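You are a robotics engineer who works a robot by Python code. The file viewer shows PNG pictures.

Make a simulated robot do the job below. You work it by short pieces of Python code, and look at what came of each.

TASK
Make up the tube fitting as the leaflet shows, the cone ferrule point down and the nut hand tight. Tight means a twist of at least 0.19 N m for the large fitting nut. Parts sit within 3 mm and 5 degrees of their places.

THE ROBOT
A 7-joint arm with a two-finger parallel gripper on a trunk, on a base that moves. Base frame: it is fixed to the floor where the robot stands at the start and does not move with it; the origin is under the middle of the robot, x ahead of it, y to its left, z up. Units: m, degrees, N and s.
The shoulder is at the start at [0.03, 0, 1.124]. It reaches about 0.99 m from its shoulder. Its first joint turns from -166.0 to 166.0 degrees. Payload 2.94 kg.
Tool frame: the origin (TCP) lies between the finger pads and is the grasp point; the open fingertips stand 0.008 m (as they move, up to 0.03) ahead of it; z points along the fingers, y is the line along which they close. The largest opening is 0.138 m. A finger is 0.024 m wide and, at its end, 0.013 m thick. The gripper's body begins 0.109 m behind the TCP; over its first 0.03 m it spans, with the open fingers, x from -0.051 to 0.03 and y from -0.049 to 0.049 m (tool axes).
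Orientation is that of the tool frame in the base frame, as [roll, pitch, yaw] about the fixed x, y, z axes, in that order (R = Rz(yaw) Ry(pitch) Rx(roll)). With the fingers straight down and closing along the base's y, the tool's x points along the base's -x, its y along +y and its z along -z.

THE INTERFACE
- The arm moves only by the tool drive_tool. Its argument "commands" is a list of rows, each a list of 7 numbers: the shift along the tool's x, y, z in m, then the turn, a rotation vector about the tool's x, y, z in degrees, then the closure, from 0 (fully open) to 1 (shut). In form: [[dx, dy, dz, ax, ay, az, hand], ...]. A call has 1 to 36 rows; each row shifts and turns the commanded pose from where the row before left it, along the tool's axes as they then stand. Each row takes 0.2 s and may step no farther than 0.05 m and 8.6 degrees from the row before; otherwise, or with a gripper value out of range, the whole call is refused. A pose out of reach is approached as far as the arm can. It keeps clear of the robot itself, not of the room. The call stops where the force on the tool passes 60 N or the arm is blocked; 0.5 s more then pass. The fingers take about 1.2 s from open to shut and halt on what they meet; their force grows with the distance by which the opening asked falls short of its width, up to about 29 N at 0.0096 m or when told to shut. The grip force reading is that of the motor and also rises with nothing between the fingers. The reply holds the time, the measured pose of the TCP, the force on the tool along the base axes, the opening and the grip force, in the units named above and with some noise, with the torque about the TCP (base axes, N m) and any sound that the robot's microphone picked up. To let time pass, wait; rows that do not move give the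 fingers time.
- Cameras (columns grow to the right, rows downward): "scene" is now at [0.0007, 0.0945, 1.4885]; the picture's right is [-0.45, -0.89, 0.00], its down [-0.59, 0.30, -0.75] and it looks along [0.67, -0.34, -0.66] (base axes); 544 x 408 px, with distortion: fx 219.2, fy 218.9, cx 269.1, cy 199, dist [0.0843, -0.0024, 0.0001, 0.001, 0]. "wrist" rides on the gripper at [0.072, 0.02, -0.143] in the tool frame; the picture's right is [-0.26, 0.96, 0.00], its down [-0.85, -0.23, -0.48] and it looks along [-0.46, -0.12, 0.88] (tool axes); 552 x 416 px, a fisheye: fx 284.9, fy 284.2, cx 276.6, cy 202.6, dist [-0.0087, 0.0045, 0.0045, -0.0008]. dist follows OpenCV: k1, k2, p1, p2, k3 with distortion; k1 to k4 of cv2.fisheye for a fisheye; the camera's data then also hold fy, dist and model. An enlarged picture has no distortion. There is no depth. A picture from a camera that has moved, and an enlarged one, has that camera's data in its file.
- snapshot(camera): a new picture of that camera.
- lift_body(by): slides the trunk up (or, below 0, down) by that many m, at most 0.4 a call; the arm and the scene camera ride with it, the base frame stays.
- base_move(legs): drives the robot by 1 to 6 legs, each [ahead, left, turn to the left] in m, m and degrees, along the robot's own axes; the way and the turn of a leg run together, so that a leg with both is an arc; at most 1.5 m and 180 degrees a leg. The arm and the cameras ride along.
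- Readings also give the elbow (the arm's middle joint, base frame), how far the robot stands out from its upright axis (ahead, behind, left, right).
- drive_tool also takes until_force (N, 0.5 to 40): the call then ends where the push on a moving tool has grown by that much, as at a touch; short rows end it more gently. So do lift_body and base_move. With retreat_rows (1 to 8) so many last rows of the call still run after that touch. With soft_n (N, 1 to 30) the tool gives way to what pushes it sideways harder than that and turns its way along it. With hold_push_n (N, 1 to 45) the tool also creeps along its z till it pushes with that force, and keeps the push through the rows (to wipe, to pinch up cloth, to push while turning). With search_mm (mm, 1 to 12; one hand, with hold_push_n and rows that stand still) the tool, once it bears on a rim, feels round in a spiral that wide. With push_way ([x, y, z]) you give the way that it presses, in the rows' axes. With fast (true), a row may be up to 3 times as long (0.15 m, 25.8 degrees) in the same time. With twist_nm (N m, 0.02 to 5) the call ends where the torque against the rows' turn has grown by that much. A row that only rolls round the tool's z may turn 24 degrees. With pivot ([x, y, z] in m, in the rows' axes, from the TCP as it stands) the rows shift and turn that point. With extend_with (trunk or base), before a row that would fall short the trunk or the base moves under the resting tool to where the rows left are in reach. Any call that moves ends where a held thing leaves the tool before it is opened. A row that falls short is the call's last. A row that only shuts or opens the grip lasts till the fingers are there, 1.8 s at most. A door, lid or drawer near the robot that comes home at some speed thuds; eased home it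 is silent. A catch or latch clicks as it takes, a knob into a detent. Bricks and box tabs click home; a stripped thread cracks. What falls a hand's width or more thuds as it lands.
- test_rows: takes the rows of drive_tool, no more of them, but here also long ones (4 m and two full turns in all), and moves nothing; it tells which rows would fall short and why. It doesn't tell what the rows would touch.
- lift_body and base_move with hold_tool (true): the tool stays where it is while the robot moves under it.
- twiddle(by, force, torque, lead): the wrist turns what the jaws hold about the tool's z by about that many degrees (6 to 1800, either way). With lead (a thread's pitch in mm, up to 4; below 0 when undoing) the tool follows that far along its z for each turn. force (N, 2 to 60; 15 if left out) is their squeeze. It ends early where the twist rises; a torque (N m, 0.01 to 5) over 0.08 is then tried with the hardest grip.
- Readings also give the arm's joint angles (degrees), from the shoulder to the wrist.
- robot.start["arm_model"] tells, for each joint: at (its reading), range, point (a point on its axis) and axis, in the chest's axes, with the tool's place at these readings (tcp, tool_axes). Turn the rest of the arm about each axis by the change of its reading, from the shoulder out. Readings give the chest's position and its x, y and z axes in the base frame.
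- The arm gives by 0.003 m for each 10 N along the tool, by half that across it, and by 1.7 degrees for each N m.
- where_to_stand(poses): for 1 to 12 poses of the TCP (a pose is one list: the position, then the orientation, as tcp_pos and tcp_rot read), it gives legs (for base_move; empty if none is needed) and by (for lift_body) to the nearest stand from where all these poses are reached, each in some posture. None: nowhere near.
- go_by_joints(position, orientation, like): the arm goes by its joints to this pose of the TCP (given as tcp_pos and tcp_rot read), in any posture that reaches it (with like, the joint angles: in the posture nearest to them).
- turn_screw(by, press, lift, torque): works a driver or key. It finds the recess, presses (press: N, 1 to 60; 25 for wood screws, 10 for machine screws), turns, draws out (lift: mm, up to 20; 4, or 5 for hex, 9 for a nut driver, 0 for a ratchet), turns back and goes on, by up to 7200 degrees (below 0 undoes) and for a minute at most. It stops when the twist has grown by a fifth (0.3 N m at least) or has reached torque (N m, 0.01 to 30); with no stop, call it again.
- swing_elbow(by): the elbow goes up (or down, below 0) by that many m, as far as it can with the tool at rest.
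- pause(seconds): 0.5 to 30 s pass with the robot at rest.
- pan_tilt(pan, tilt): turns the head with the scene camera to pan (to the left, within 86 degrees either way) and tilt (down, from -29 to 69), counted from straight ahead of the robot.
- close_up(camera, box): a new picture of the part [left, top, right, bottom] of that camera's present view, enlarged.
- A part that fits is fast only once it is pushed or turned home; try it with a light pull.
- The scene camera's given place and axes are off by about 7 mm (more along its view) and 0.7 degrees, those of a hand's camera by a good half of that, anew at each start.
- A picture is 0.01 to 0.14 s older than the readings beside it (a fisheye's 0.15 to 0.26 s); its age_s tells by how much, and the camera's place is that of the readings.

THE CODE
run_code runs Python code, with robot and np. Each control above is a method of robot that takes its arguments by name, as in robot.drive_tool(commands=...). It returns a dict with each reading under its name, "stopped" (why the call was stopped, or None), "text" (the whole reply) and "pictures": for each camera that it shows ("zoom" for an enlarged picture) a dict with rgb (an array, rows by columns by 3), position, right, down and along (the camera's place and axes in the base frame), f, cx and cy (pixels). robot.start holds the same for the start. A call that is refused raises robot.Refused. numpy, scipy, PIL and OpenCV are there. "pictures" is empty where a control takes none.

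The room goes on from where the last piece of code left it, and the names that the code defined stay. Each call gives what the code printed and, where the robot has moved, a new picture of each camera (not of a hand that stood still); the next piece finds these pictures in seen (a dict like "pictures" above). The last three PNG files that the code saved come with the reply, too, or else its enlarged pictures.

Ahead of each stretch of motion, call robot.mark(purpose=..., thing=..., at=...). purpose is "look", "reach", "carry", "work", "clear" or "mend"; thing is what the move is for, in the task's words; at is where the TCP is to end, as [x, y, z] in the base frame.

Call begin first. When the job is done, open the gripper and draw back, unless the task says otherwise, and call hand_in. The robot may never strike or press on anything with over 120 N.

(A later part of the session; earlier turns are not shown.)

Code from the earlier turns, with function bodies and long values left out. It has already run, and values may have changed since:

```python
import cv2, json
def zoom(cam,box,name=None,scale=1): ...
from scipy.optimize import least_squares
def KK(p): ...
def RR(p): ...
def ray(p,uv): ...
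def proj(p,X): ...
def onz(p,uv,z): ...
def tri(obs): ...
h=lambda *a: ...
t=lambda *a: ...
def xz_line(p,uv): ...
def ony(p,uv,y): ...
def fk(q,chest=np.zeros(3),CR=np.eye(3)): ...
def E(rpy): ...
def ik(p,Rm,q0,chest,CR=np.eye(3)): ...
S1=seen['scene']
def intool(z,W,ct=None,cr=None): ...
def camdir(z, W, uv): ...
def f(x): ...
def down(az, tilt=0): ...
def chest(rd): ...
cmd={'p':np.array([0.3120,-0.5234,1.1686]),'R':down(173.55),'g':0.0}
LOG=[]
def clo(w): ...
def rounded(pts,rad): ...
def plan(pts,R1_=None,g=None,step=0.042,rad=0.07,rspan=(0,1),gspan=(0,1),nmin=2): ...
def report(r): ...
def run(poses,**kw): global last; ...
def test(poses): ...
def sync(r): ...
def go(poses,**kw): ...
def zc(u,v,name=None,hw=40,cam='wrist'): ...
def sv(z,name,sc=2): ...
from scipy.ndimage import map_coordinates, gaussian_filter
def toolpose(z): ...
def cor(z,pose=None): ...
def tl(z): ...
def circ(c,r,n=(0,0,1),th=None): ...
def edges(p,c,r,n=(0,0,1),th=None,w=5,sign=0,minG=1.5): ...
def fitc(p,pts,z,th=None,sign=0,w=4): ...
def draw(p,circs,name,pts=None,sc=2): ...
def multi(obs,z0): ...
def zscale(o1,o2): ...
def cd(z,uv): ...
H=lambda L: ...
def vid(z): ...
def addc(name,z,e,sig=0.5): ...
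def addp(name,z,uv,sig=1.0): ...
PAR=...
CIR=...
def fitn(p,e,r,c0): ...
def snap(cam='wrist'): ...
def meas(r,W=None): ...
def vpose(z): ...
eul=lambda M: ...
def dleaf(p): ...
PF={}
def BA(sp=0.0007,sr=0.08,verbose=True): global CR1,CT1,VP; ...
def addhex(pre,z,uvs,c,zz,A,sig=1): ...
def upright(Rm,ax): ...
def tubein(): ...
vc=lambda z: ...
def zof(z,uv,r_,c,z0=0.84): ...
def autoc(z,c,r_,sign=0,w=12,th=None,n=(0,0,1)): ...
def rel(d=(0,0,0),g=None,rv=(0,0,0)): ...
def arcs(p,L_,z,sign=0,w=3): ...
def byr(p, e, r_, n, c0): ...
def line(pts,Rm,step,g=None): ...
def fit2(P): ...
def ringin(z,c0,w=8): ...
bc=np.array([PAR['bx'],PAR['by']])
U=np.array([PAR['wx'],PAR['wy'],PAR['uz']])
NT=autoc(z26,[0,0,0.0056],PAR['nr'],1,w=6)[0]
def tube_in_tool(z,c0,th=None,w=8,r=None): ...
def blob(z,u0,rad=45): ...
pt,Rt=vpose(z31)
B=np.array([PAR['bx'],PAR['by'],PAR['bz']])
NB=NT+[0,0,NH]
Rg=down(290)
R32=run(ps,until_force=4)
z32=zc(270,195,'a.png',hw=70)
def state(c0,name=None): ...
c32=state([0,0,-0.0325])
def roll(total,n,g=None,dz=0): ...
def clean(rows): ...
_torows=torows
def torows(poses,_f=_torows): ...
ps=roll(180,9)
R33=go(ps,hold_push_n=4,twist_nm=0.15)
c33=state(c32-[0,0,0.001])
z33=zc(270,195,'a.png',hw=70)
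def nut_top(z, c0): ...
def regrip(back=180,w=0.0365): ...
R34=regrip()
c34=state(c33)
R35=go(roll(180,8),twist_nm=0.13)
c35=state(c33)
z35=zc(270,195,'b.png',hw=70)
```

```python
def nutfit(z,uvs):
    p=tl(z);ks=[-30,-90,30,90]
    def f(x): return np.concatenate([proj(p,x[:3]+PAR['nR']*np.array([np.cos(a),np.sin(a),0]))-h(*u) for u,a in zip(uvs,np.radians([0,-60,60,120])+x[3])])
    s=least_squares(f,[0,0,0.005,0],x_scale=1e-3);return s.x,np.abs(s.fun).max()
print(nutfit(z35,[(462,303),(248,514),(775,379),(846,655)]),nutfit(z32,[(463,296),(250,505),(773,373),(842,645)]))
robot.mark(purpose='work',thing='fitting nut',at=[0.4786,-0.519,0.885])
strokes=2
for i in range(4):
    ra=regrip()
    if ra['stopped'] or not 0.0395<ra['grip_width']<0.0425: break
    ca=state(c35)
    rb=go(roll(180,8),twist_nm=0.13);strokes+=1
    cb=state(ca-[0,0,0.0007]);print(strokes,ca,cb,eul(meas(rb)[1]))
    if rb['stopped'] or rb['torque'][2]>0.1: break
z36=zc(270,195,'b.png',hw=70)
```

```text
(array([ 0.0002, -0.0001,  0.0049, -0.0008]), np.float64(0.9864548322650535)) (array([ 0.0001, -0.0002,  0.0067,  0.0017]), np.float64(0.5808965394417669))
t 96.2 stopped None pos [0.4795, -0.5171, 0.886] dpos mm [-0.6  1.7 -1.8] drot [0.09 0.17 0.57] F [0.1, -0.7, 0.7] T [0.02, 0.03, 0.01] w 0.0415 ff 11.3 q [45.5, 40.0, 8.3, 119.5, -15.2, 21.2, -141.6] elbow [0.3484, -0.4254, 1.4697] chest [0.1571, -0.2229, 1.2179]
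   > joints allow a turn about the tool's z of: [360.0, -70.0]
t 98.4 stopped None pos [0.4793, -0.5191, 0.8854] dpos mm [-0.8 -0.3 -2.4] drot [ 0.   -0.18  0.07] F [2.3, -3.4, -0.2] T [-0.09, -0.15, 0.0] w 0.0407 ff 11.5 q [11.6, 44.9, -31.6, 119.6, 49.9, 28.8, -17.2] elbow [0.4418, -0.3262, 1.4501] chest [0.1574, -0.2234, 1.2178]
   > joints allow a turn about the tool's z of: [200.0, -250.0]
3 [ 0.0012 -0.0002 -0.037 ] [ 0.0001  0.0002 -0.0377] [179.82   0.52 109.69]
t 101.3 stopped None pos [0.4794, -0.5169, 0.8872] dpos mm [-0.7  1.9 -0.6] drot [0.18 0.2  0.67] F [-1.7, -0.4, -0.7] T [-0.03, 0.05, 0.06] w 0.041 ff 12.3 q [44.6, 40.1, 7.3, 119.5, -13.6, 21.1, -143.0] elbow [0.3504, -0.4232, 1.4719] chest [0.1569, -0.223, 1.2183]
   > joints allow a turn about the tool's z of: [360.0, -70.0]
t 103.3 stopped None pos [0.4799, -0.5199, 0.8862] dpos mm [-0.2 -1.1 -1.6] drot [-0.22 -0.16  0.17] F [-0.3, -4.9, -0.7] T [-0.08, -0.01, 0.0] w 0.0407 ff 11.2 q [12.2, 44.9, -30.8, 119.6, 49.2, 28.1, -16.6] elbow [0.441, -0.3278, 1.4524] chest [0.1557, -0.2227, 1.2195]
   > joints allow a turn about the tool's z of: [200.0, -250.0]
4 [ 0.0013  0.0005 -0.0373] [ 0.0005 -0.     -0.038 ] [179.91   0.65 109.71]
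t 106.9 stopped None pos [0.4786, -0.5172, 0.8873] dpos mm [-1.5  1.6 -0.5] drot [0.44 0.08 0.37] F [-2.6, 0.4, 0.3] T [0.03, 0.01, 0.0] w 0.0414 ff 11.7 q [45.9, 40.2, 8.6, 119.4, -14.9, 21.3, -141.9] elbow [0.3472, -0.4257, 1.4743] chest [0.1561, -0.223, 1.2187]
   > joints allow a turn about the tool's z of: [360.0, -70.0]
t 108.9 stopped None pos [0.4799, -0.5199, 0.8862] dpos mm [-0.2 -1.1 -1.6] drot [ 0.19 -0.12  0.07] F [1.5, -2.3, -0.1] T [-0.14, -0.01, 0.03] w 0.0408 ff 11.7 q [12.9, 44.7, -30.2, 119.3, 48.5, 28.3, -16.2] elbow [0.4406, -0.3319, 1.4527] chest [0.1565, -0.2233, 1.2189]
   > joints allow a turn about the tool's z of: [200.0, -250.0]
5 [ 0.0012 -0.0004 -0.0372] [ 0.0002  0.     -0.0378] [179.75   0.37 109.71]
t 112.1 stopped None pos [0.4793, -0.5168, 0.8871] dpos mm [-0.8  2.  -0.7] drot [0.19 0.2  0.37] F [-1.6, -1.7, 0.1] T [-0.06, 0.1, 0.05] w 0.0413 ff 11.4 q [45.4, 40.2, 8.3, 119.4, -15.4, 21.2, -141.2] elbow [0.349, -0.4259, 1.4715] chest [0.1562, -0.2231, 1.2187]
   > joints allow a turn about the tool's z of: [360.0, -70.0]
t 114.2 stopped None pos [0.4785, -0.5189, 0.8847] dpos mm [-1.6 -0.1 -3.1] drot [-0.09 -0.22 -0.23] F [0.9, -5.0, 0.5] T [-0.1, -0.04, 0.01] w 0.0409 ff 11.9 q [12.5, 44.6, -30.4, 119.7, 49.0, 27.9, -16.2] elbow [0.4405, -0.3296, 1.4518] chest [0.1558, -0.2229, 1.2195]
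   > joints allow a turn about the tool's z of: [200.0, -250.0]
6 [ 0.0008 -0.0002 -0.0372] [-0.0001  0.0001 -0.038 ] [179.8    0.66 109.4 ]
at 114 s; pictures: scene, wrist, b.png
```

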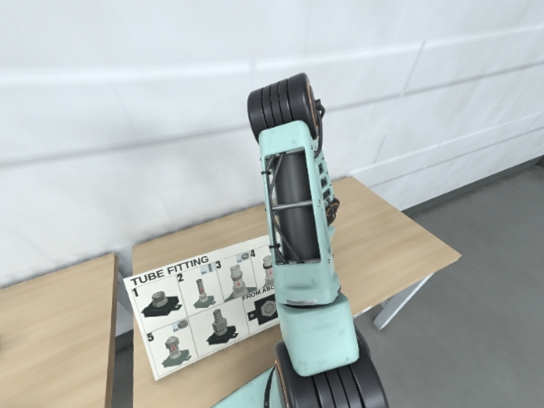

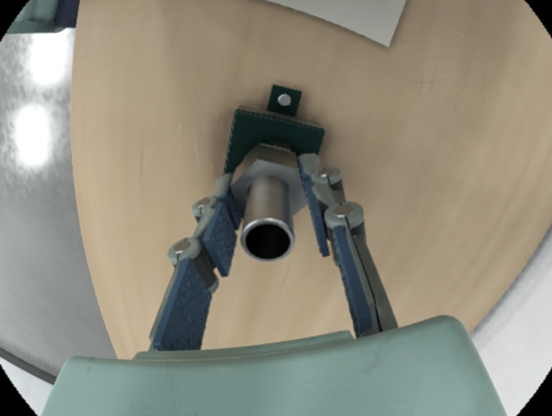

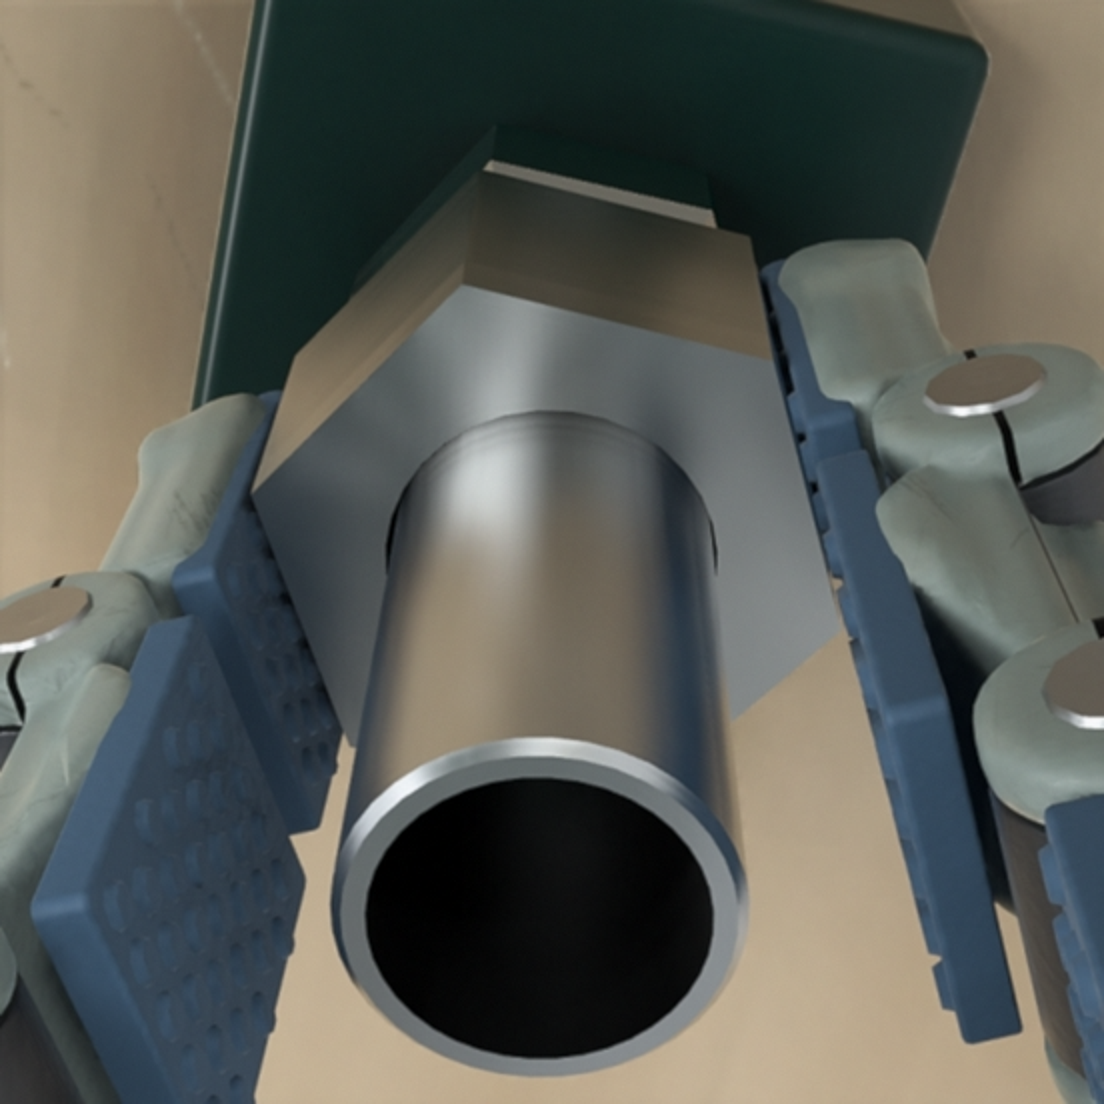

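```python
nf=nutfit(z36,[(464,284),(252,493),(770,360),(839,630)]);print(nf,'tube over nut',nf[0][2]-cb[2])
robot.mark(purpose='work',thing='fitting nut',at=[0.4786,-0.519,0.885])
for i in range(3):
    ra=regrip()
    if ra['stopped'] or not 0.0395<ra['grip_width']<0.0425: break
    ca=state(c35)
    rb=go(roll(180,15),twist_nm=0.14);strokes+=1
    cb=state(ca-[0,0,0.0007]);print(strokes,ca,cb,eul(meas(rb)[1]))
    if rb['stopped'] or rb['torque'][2]>0.1: break
z37=zc(270,195,'b.png',hw=70)
```

```text
(array([ 0.0003, -0.0002,  0.0086, -0.0005]), np.float64(0.9514060385404548)) tube over nut 0.04663345370770572
t 117.5 stopped None pos [0.4793, -0.5183, 0.8854] dpos mm [-0.8  0.5 -2.4] drot [0.28 0.23 0.57] F [-1.5, -1.8, -0.7] T [-0.05, 0.03, 0.06] w 0.0409 ff 12.2 q [45.5, 40.3, 8.2, 119.3, -15.1, 21.3, -141.7] elbow [0.3481, -0.4263, 1.4717] chest [0.1549, -0.2225, 1.2188]
   > joints allow a turn about the tool's z of: [360.0, -70.0]
t 120.9 stopped None pos [0.4795, -0.5193, 0.8855] dpos mm [-0.6 -0.5 -2.3] drot [-0.03 -0.09  0.27] F [0.7, -2.4, -0.1] T [0.02, 0.0, 0.01] w 0.0409 ff 11.7 q [12.7, 44.6, -30.2, 119.6, 48.5, 27.9, -16.3] elbow [0.4389, -0.3311, 1.4549] chest [0.1553, -0.2226, 1.219]
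   > joints allow a turn about the tool's z of: [200.0, -250.0]
7 [ 0.0003 -0.0002 -0.0375] [-0.0006  0.0001 -0.0381] [179.88   0.57 109.91]
t 124.0 stopped None pos [0.4793, -0.5166, 0.8869] dpos mm [-0.8  2.2 -0.9] drot [0.18 0.2  0.77] F [-1.8, -0.4, 0.8] T [-0.01, 0.02, 0.04] w 0.0412 ff 11.8 q [45.4, 40.2, 8.2, 119.5, -15.3, 21.2, -141.5] elbow [0.3495, -0.4264, 1.4693] chest [0.1549, -0.2224, 1.219]
   > joints allow a turn about the tool's z of: [360.0, -70.0]
t 127.5 stopped stopped in row 15: the torque grew by the amount asked; the commanded pose is now the measured one pos [0.4803, -0.5196, 0.8848] dpos mm [ 0.2 -0.8 -3. ] drot [-0.02 -0.09 14.57] F [-0.1, -0.1, 0.5] T [-0.02, 0.03, -0.24] w 0.0412 ff 11.6 q [15.3, 43.9, -27.3, 119.3, 44.9, 26.7, -27.7] elbow [0.4341, -0.3394, 1.4561] chest [0.1551, -0.2223, 1.2193]
   > joints allow a turn about the tool's z of: [220.0, -240.0]
   > stopped in row 15: the torque grew by the amount asked; the commanded pose is now the measured one
8 [ 0.0015 -0.0001 -0.0376] [ 0.     -0.     -0.0383] [179.94   0.48 124.15]
at 127 s; pictures: scene, wrist, b.png
```

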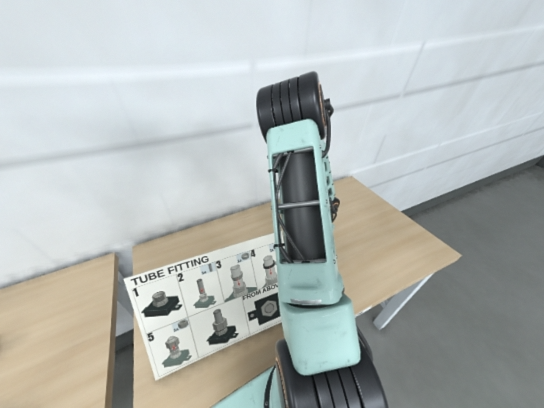

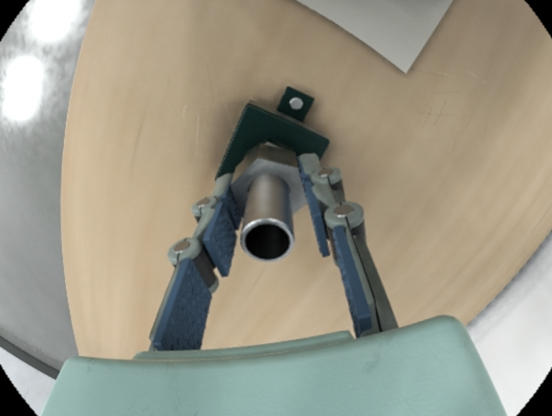

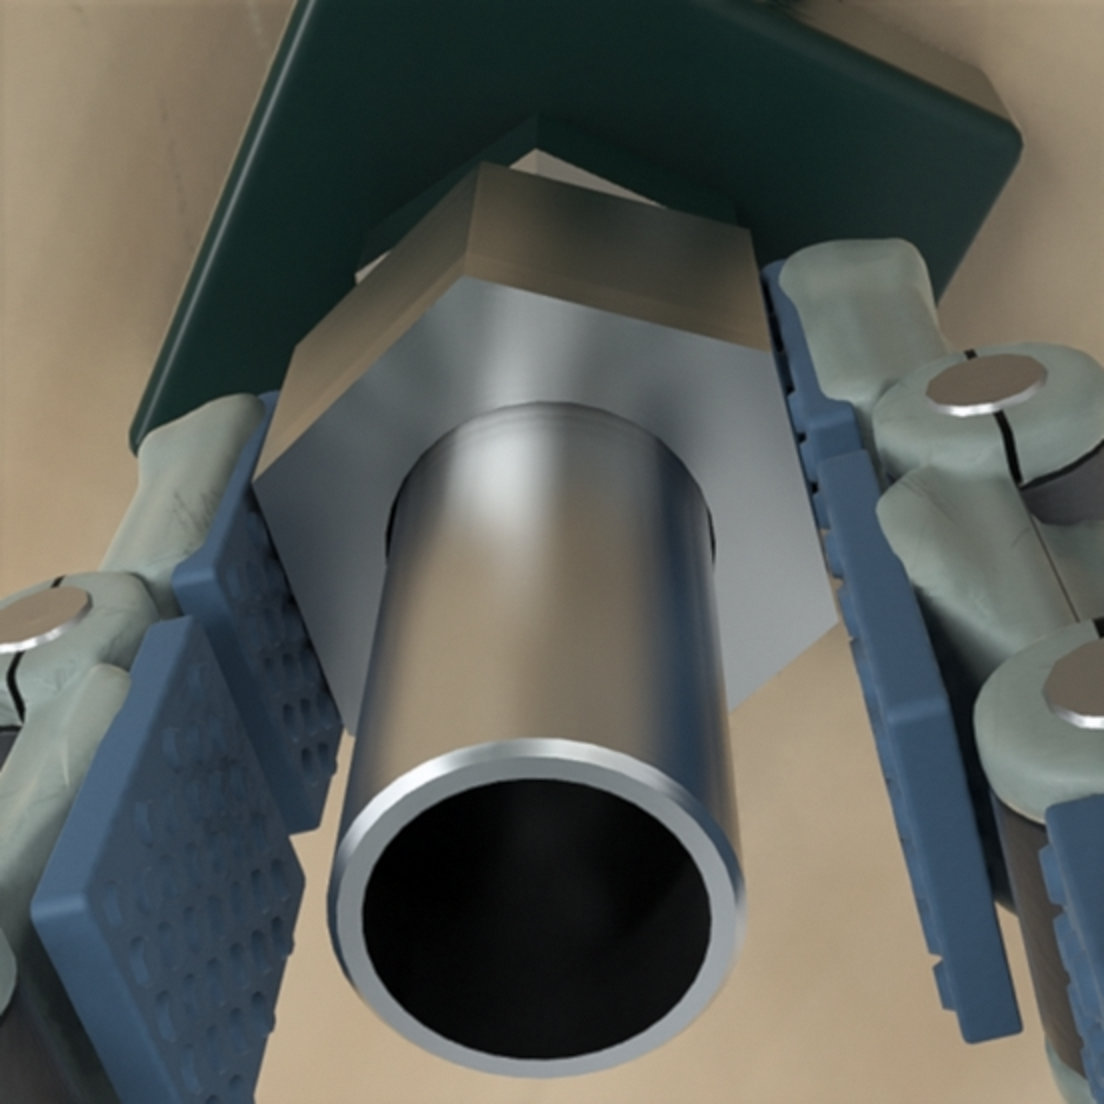

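```python
nf=nutfit(z37,[(466,276),(254,482),(770,351),(838,622)]);print(nf,'tube over nut',nf[0][2]-cb[2])
cmd['p'],cmd['R']=meas(rb)
robot.mark(purpose='work',thing='fitting nut',at=[0.4786,-0.519,0.885])
rc=run(roll(3,3,clo(0.031)));print(eul(meas(rc)[1]))
```

```text
(array([ 0.0006, -0.0001,  0.0097,  0.0034]), np.float64(1.0084177869573523)) tube over nut 0.0479390279438269
t 128.2 stopped None pos [0.4803, -0.5197, 0.8848] dpos mm [ 0.9 -0.1  0.2] drot [0.07 0.03 1.15] F [-1.0, 1.0, 0.3] T [-0.01, -0.03, 0.21] w 0.041 ff 28.0 q [14.9, 44.0, -27.7, 119.3, 45.3, 26.9, -26.2] elbow [0.4328, -0.3413, 1.4573] chest [0.155, -0.2224, 1.2192]
   > joints allow a turn about the tool's z of: [220.0, -240.0]
[179.92   0.46 122.3 ]
at 128 s; pictures: scene, wrist
```

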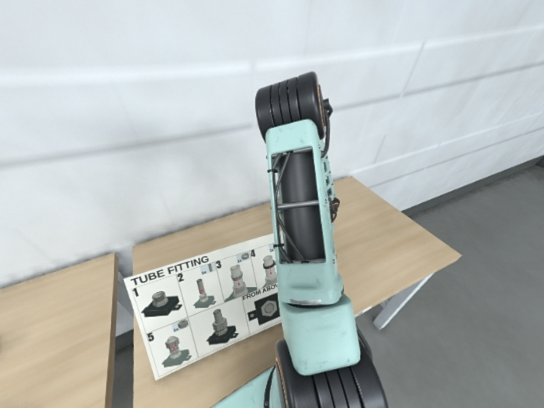

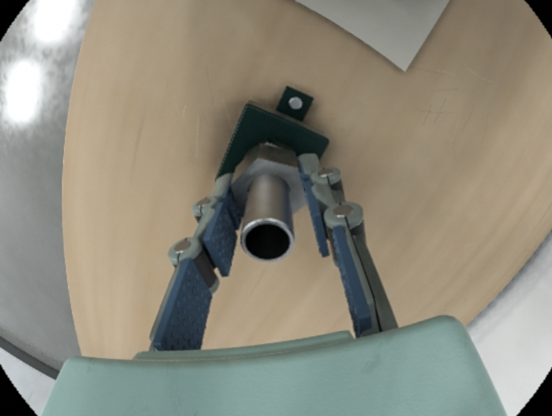

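```python
for i in range(4):
    rc=run(roll(3,3));print(eul(meas(rc)[1]))
    if rc['stopped'] or rc['torque'][2]>=0.33: break
z38=zc(270,195,'b.png',hw=70)
```

```text
t 129.0 stopped None pos [0.4803, -0.5197, 0.8848] dpos mm [ 0.9 -0.1  0.2] drot [-0.08  0.08  1.25] F [-1.9, -1.5, -0.6] T [0.01, 0.0, 0.33] w 0.041 ff 27.8 q [14.3, 44.2, -28.3, 119.3, 46.1, 27.1, -23.8] elbow [0.4363, -0.3348, 1.4554] chest [0.1549, -0.2226, 1.2192]
   > joints allow a turn about the tool's z of: [210.0, -250.0]
[179.95   0.52 119.38]
at 129 s; pictures: scene, wrist, b.png
```

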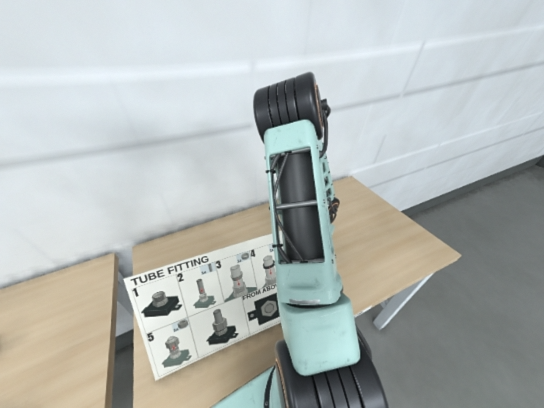

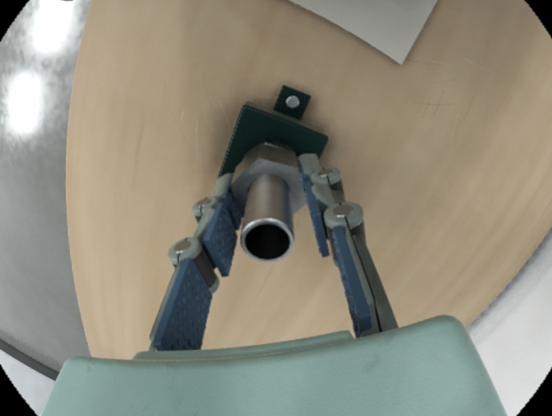

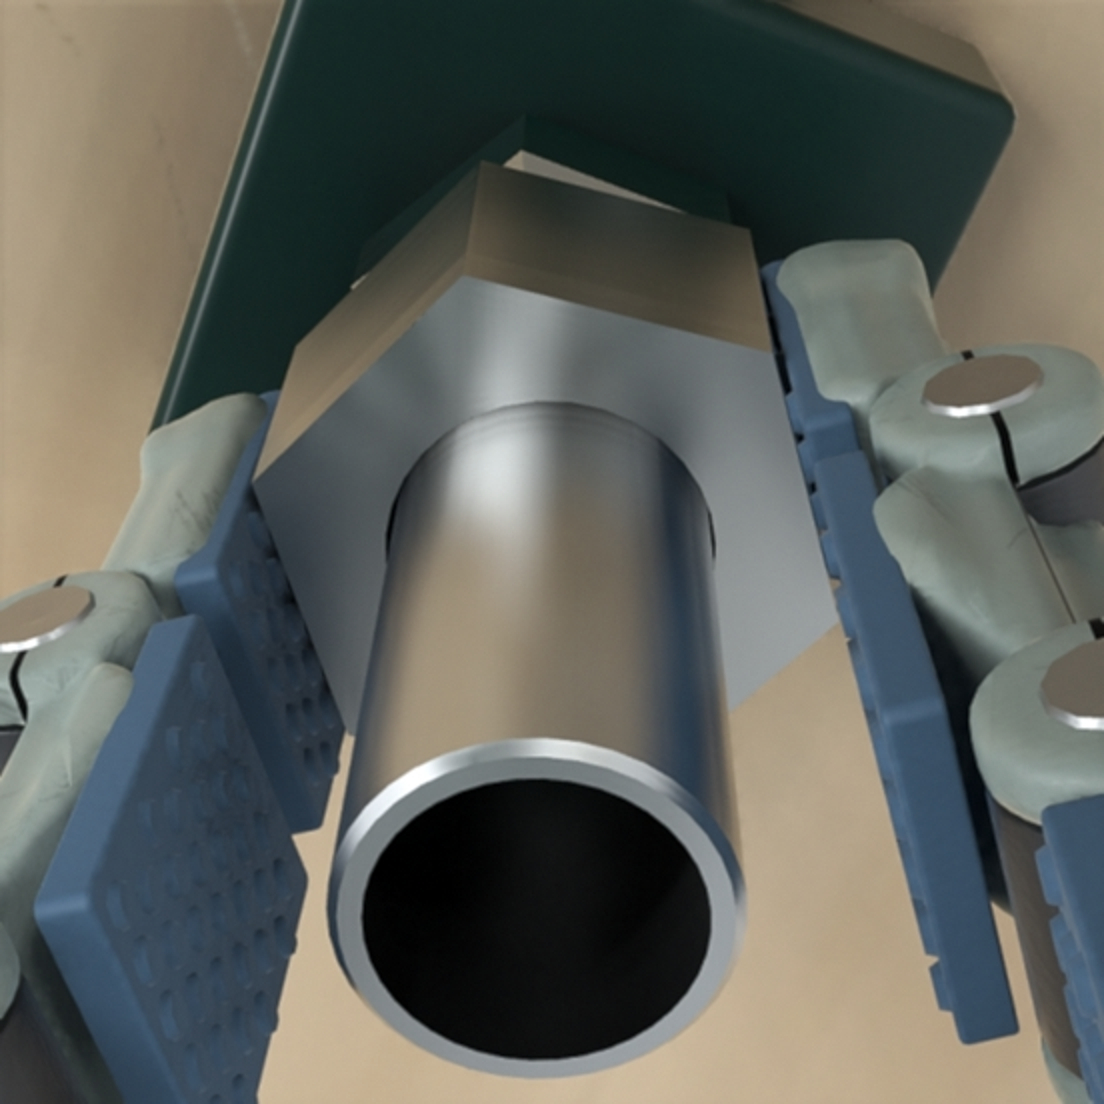

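```python
rc=run(roll(2.5,3));print(eul(meas(rc)[1]))
assert rc['stopped'] is None and rc['torque'][2]>0.3
robot.mark(purpose='clear',thing='fitting nut',at=[0.44,-0.62,1.03])
rd=run([rel(g=clo(0.07))])
z39=zc(270,190,'a.png',hw=70);z39_t=zc(268,238,hw=45);z39_s=zc(293,102)
cmd['p'],cmd['R']=meas(rd);p0=cmd['p']
ps=plan([[p0[0],p0[1],0.96],[p0[0]-0.002,p0[1]-0.005,1.0],[0.44,-0.62,1.03]],down(150),clo(0.09),rad=0.04,rspan=(0.1,1),gspan=(0.4,1),step=0.03)
print(np.array([p[0] for p in ps]))
re_=go(ps)
zs40=zoom('scene',[283,238,337,286],'b.png',2)
u=proj(cor(snap()),[B[0],B[1],0.875]);print(u);z40=zc(*u,'c.png',hw=55)
```

```text
t 129.8 stopped None pos [0.4802, -0.5197, 0.8848] dpos mm [ 0.8 -0.1  0.2] drot [-0.09  0.1   1.35] F [-1.8, -2.7, -0.2] T [0.04, -0.01, 0.33] w 0.041 ff 28.1 q [13.9, 44.4, -28.8, 119.3, 46.6, 27.3, -21.9] elbow [0.4374, -0.3353, 1.4549] chest [0.1549, -0.2226, 1.2192]
   > joints allow a turn about the tool's z of: [210.0, -250.0]
[179.99   0.52 117.06]
t 130.6 stopped None pos [0.4808, -0.5185, 0.8847] dpos mm [1.4 1.1 0.1] drot [-0.05  0.01  0.65] F [0.6, -1.2, -0.2] T [-0.03, 0.0, 0.01] w 0.0705 ff 0.1 q [13.8, 44.4, -28.9, 119.3, 46.9, 27.5, -21.3] elbow [0.4375, -0.3363, 1.4537] chest [0.1551, -0.2224, 1.2192]
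   > mean force: [-0.56, -0.64, 0.32]
   > joints allow a turn about the tool's z of: [210.0, -250.0]
[[ 0.4802 -0.5188  0.8904]
 [ 0.4802 -0.5188  0.9077]
 [ 0.4802 -0.5188  0.9366]
 [ 0.4798 -0.5198  0.9654]
 [ 0.4776 -0.5256  0.9932]
 [ 0.4686 -0.548   1.0075]
 [ 0.4584 -0.5737  1.0156]
 [ 0.4482 -0.5994  1.0236]
 [ 0.442  -0.6149  1.0284]
 [ 0.44   -0.62    1.03  ]]
t 133.0 stopped None pos [0.4382, -0.6204, 1.0315] dpos mm [-1.8 -0.4  1.5] drot [ 0.09 -0.05  0.3 ] F [0.2, 0.1, -0.4] T [-0.04, 0.01, 0.0] w 0.0895 ff 0.0 q [22.4, 32.0, -36.3, 107.2, 24.7, 48.9, -47.8] elbow [0.3637, -0.3481, 1.5104] chest [0.1567, -0.2224, 1.2193]
   > joints allow a turn about the tool's z of: [250.0, -190.0]
[366.121   96.4986]
at 133 s; pictures: scene, wrist, a.png, b.png, c.png
```

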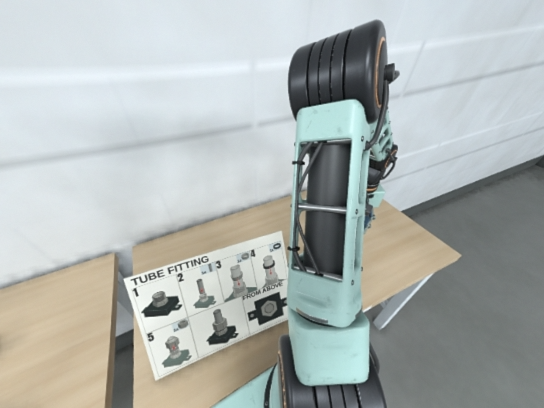

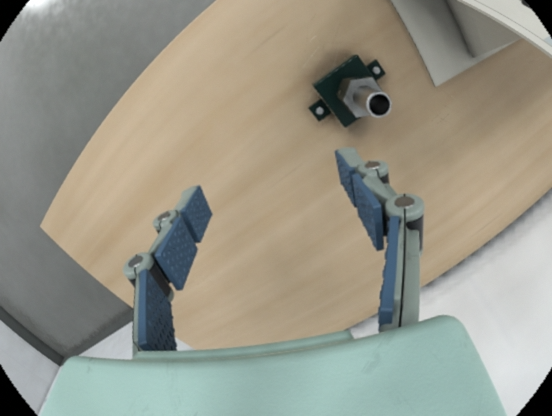

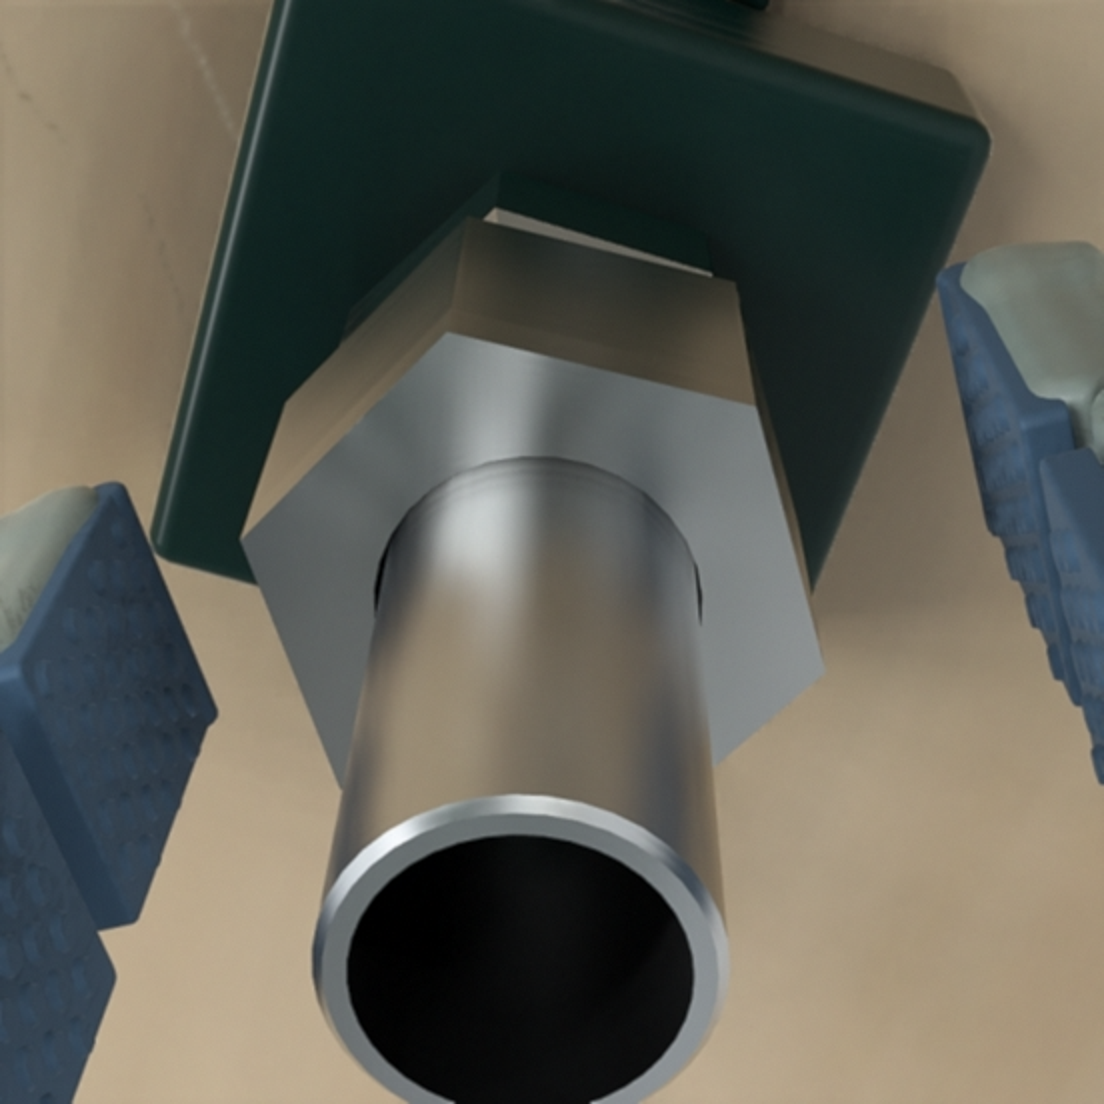

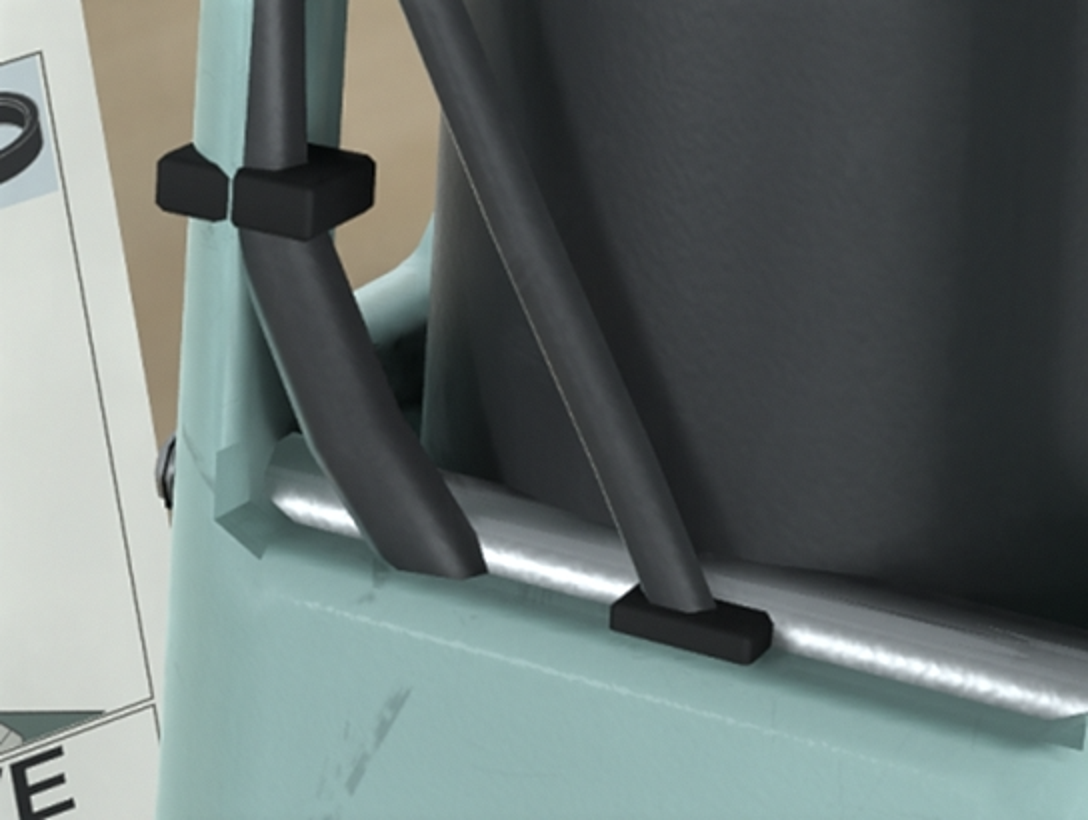

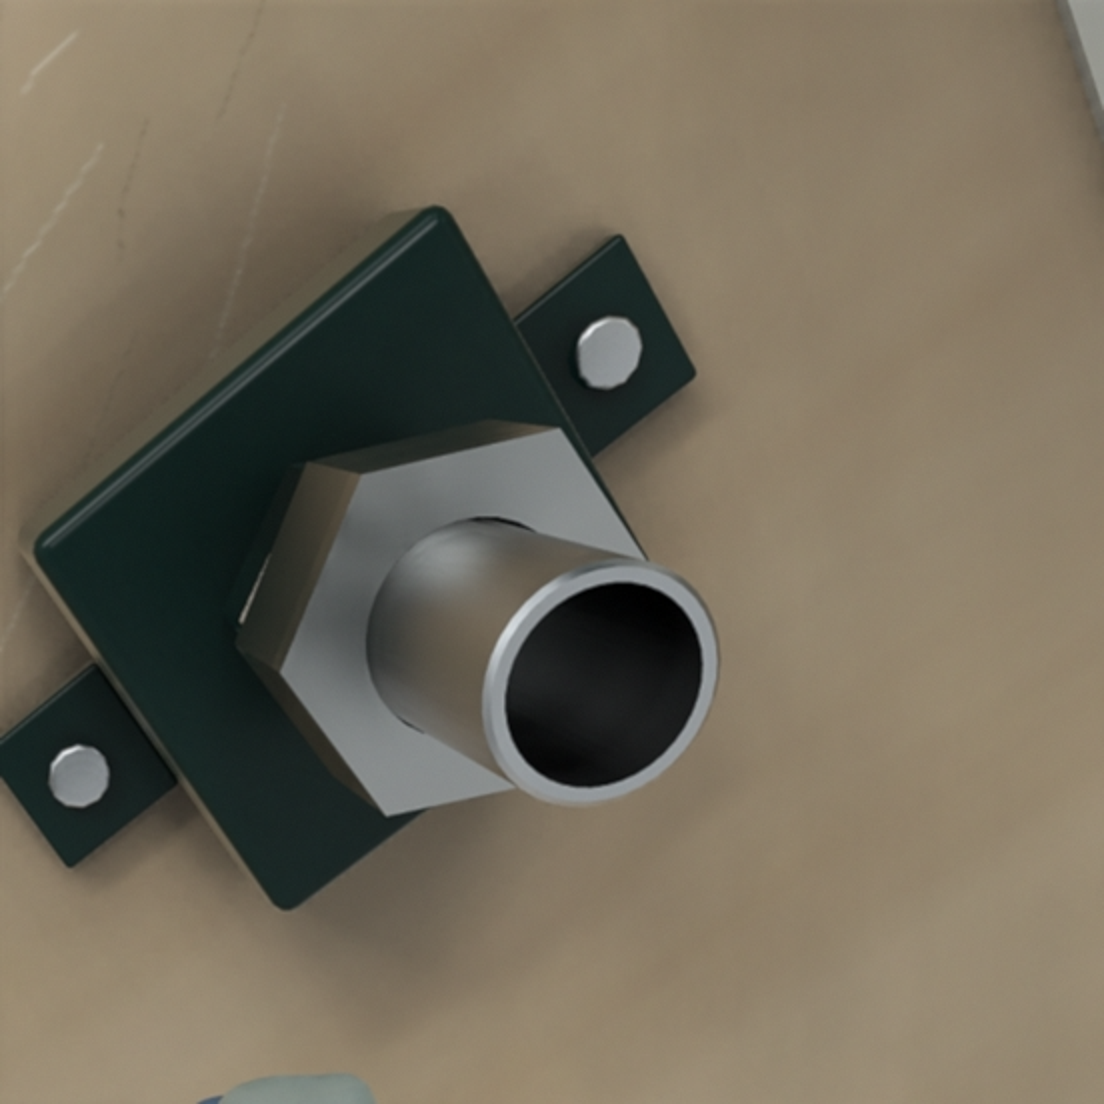

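```python
addp('scrL',z40,h(610,353));addp('scrR',z40,h(80,777))
x,m,e40=fitc(cor(z40),[(506,700),(703,665),(622,582),(585,786)],0.9216,sign=1)
PAR.update(fx=B[0],fy=B[1],fz=0.9216,gx=B[0],gy=B[1],gz=0.874,gA=np.radians(-3));CIR['tube5']=lambda P:(P['fx'],P['fy'],P['fz'],P['tri'])
for k in range(6): PF['g%d'%k]=lambda P,k=k:(P['gx']+P['nR']*np.cos(P['gA']+k*np.pi/3),P['gy']+P['nR']*np.sin(P['gA']+k*np.pi/3),P['gz'])
addc('tube5',z40,e40,.75);addhex('g',z40,[(560,429),(362,474),(279,669),(387,816)],bc,0.874,PAR['gA'])
c,e=tube_in_tool(z39_t,[0,-0.001,-0.038],w=20,r=rd);addc('tube5',z39_t,e,.75);addhex('g',z39,[(449,332),(242,540),(754,405),(824,673)],bc,0.874,PAR['gA']);addhex('hex',z39,[(496,207)],bc,0.835,PAR['hA'])
u,rad=blob(z39_s,proj(cor(z39_s),PF['scrL'](PAR)),70);addp('scrL',z39_s,u)
BA(verbose=False);print({k:round(float(PAR[k]),4) for k in('bx','by','bz','uz','fx','fy','fz','gx','gy','gz')},np.degrees([PAR['gA'],PAR['hA']]))
a=cv2.cvtColor(S1['rgb'],cv2.COLOR_RGB2GRAY)[260:380,120:270].astype(np.float32);b=cv2.cvtColor(seen['scene']['rgb'],cv2.COLOR_RGB2GRAY)[260:380,120:270].astype(np.float32);print('leaflet shift px',cv2.phaseCorrelate(a,b))
print([l for _,r_ in LOG for l in r_['text'].split('\n') if 'sound' in l.lower() or 'heard' in l.lower()])
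```

```text
g 2 120 0.0222; g 3 -178 0.0242; g 4 -122 0.0259; g 5 -65 0.0257; 
g 2 116 0.0226; g 3 179 0.0231; g 1 54 0.0232; g 0 -6 0.0244; 
hex 2 113 0.0197; 
{'bx': 0.4786, 'by': -0.5196, 'bz': 0.8575, 'uz': 0.922, 'fx': 0.4787, 'fy': -0.52, 'fz': 0.9231, 'gx': 0.4785, 'gy': -0.5198, 'gz': 0.8753} [-3.404  -6.2406]
leaflet shift px ((-0.09895286184978147, 0.1870726184229028), 0.9881968650817871)
[]
at 133 s; pictures: none, as the robot has not moved
```

Request:
hand_in()

```text
Handed in.
```

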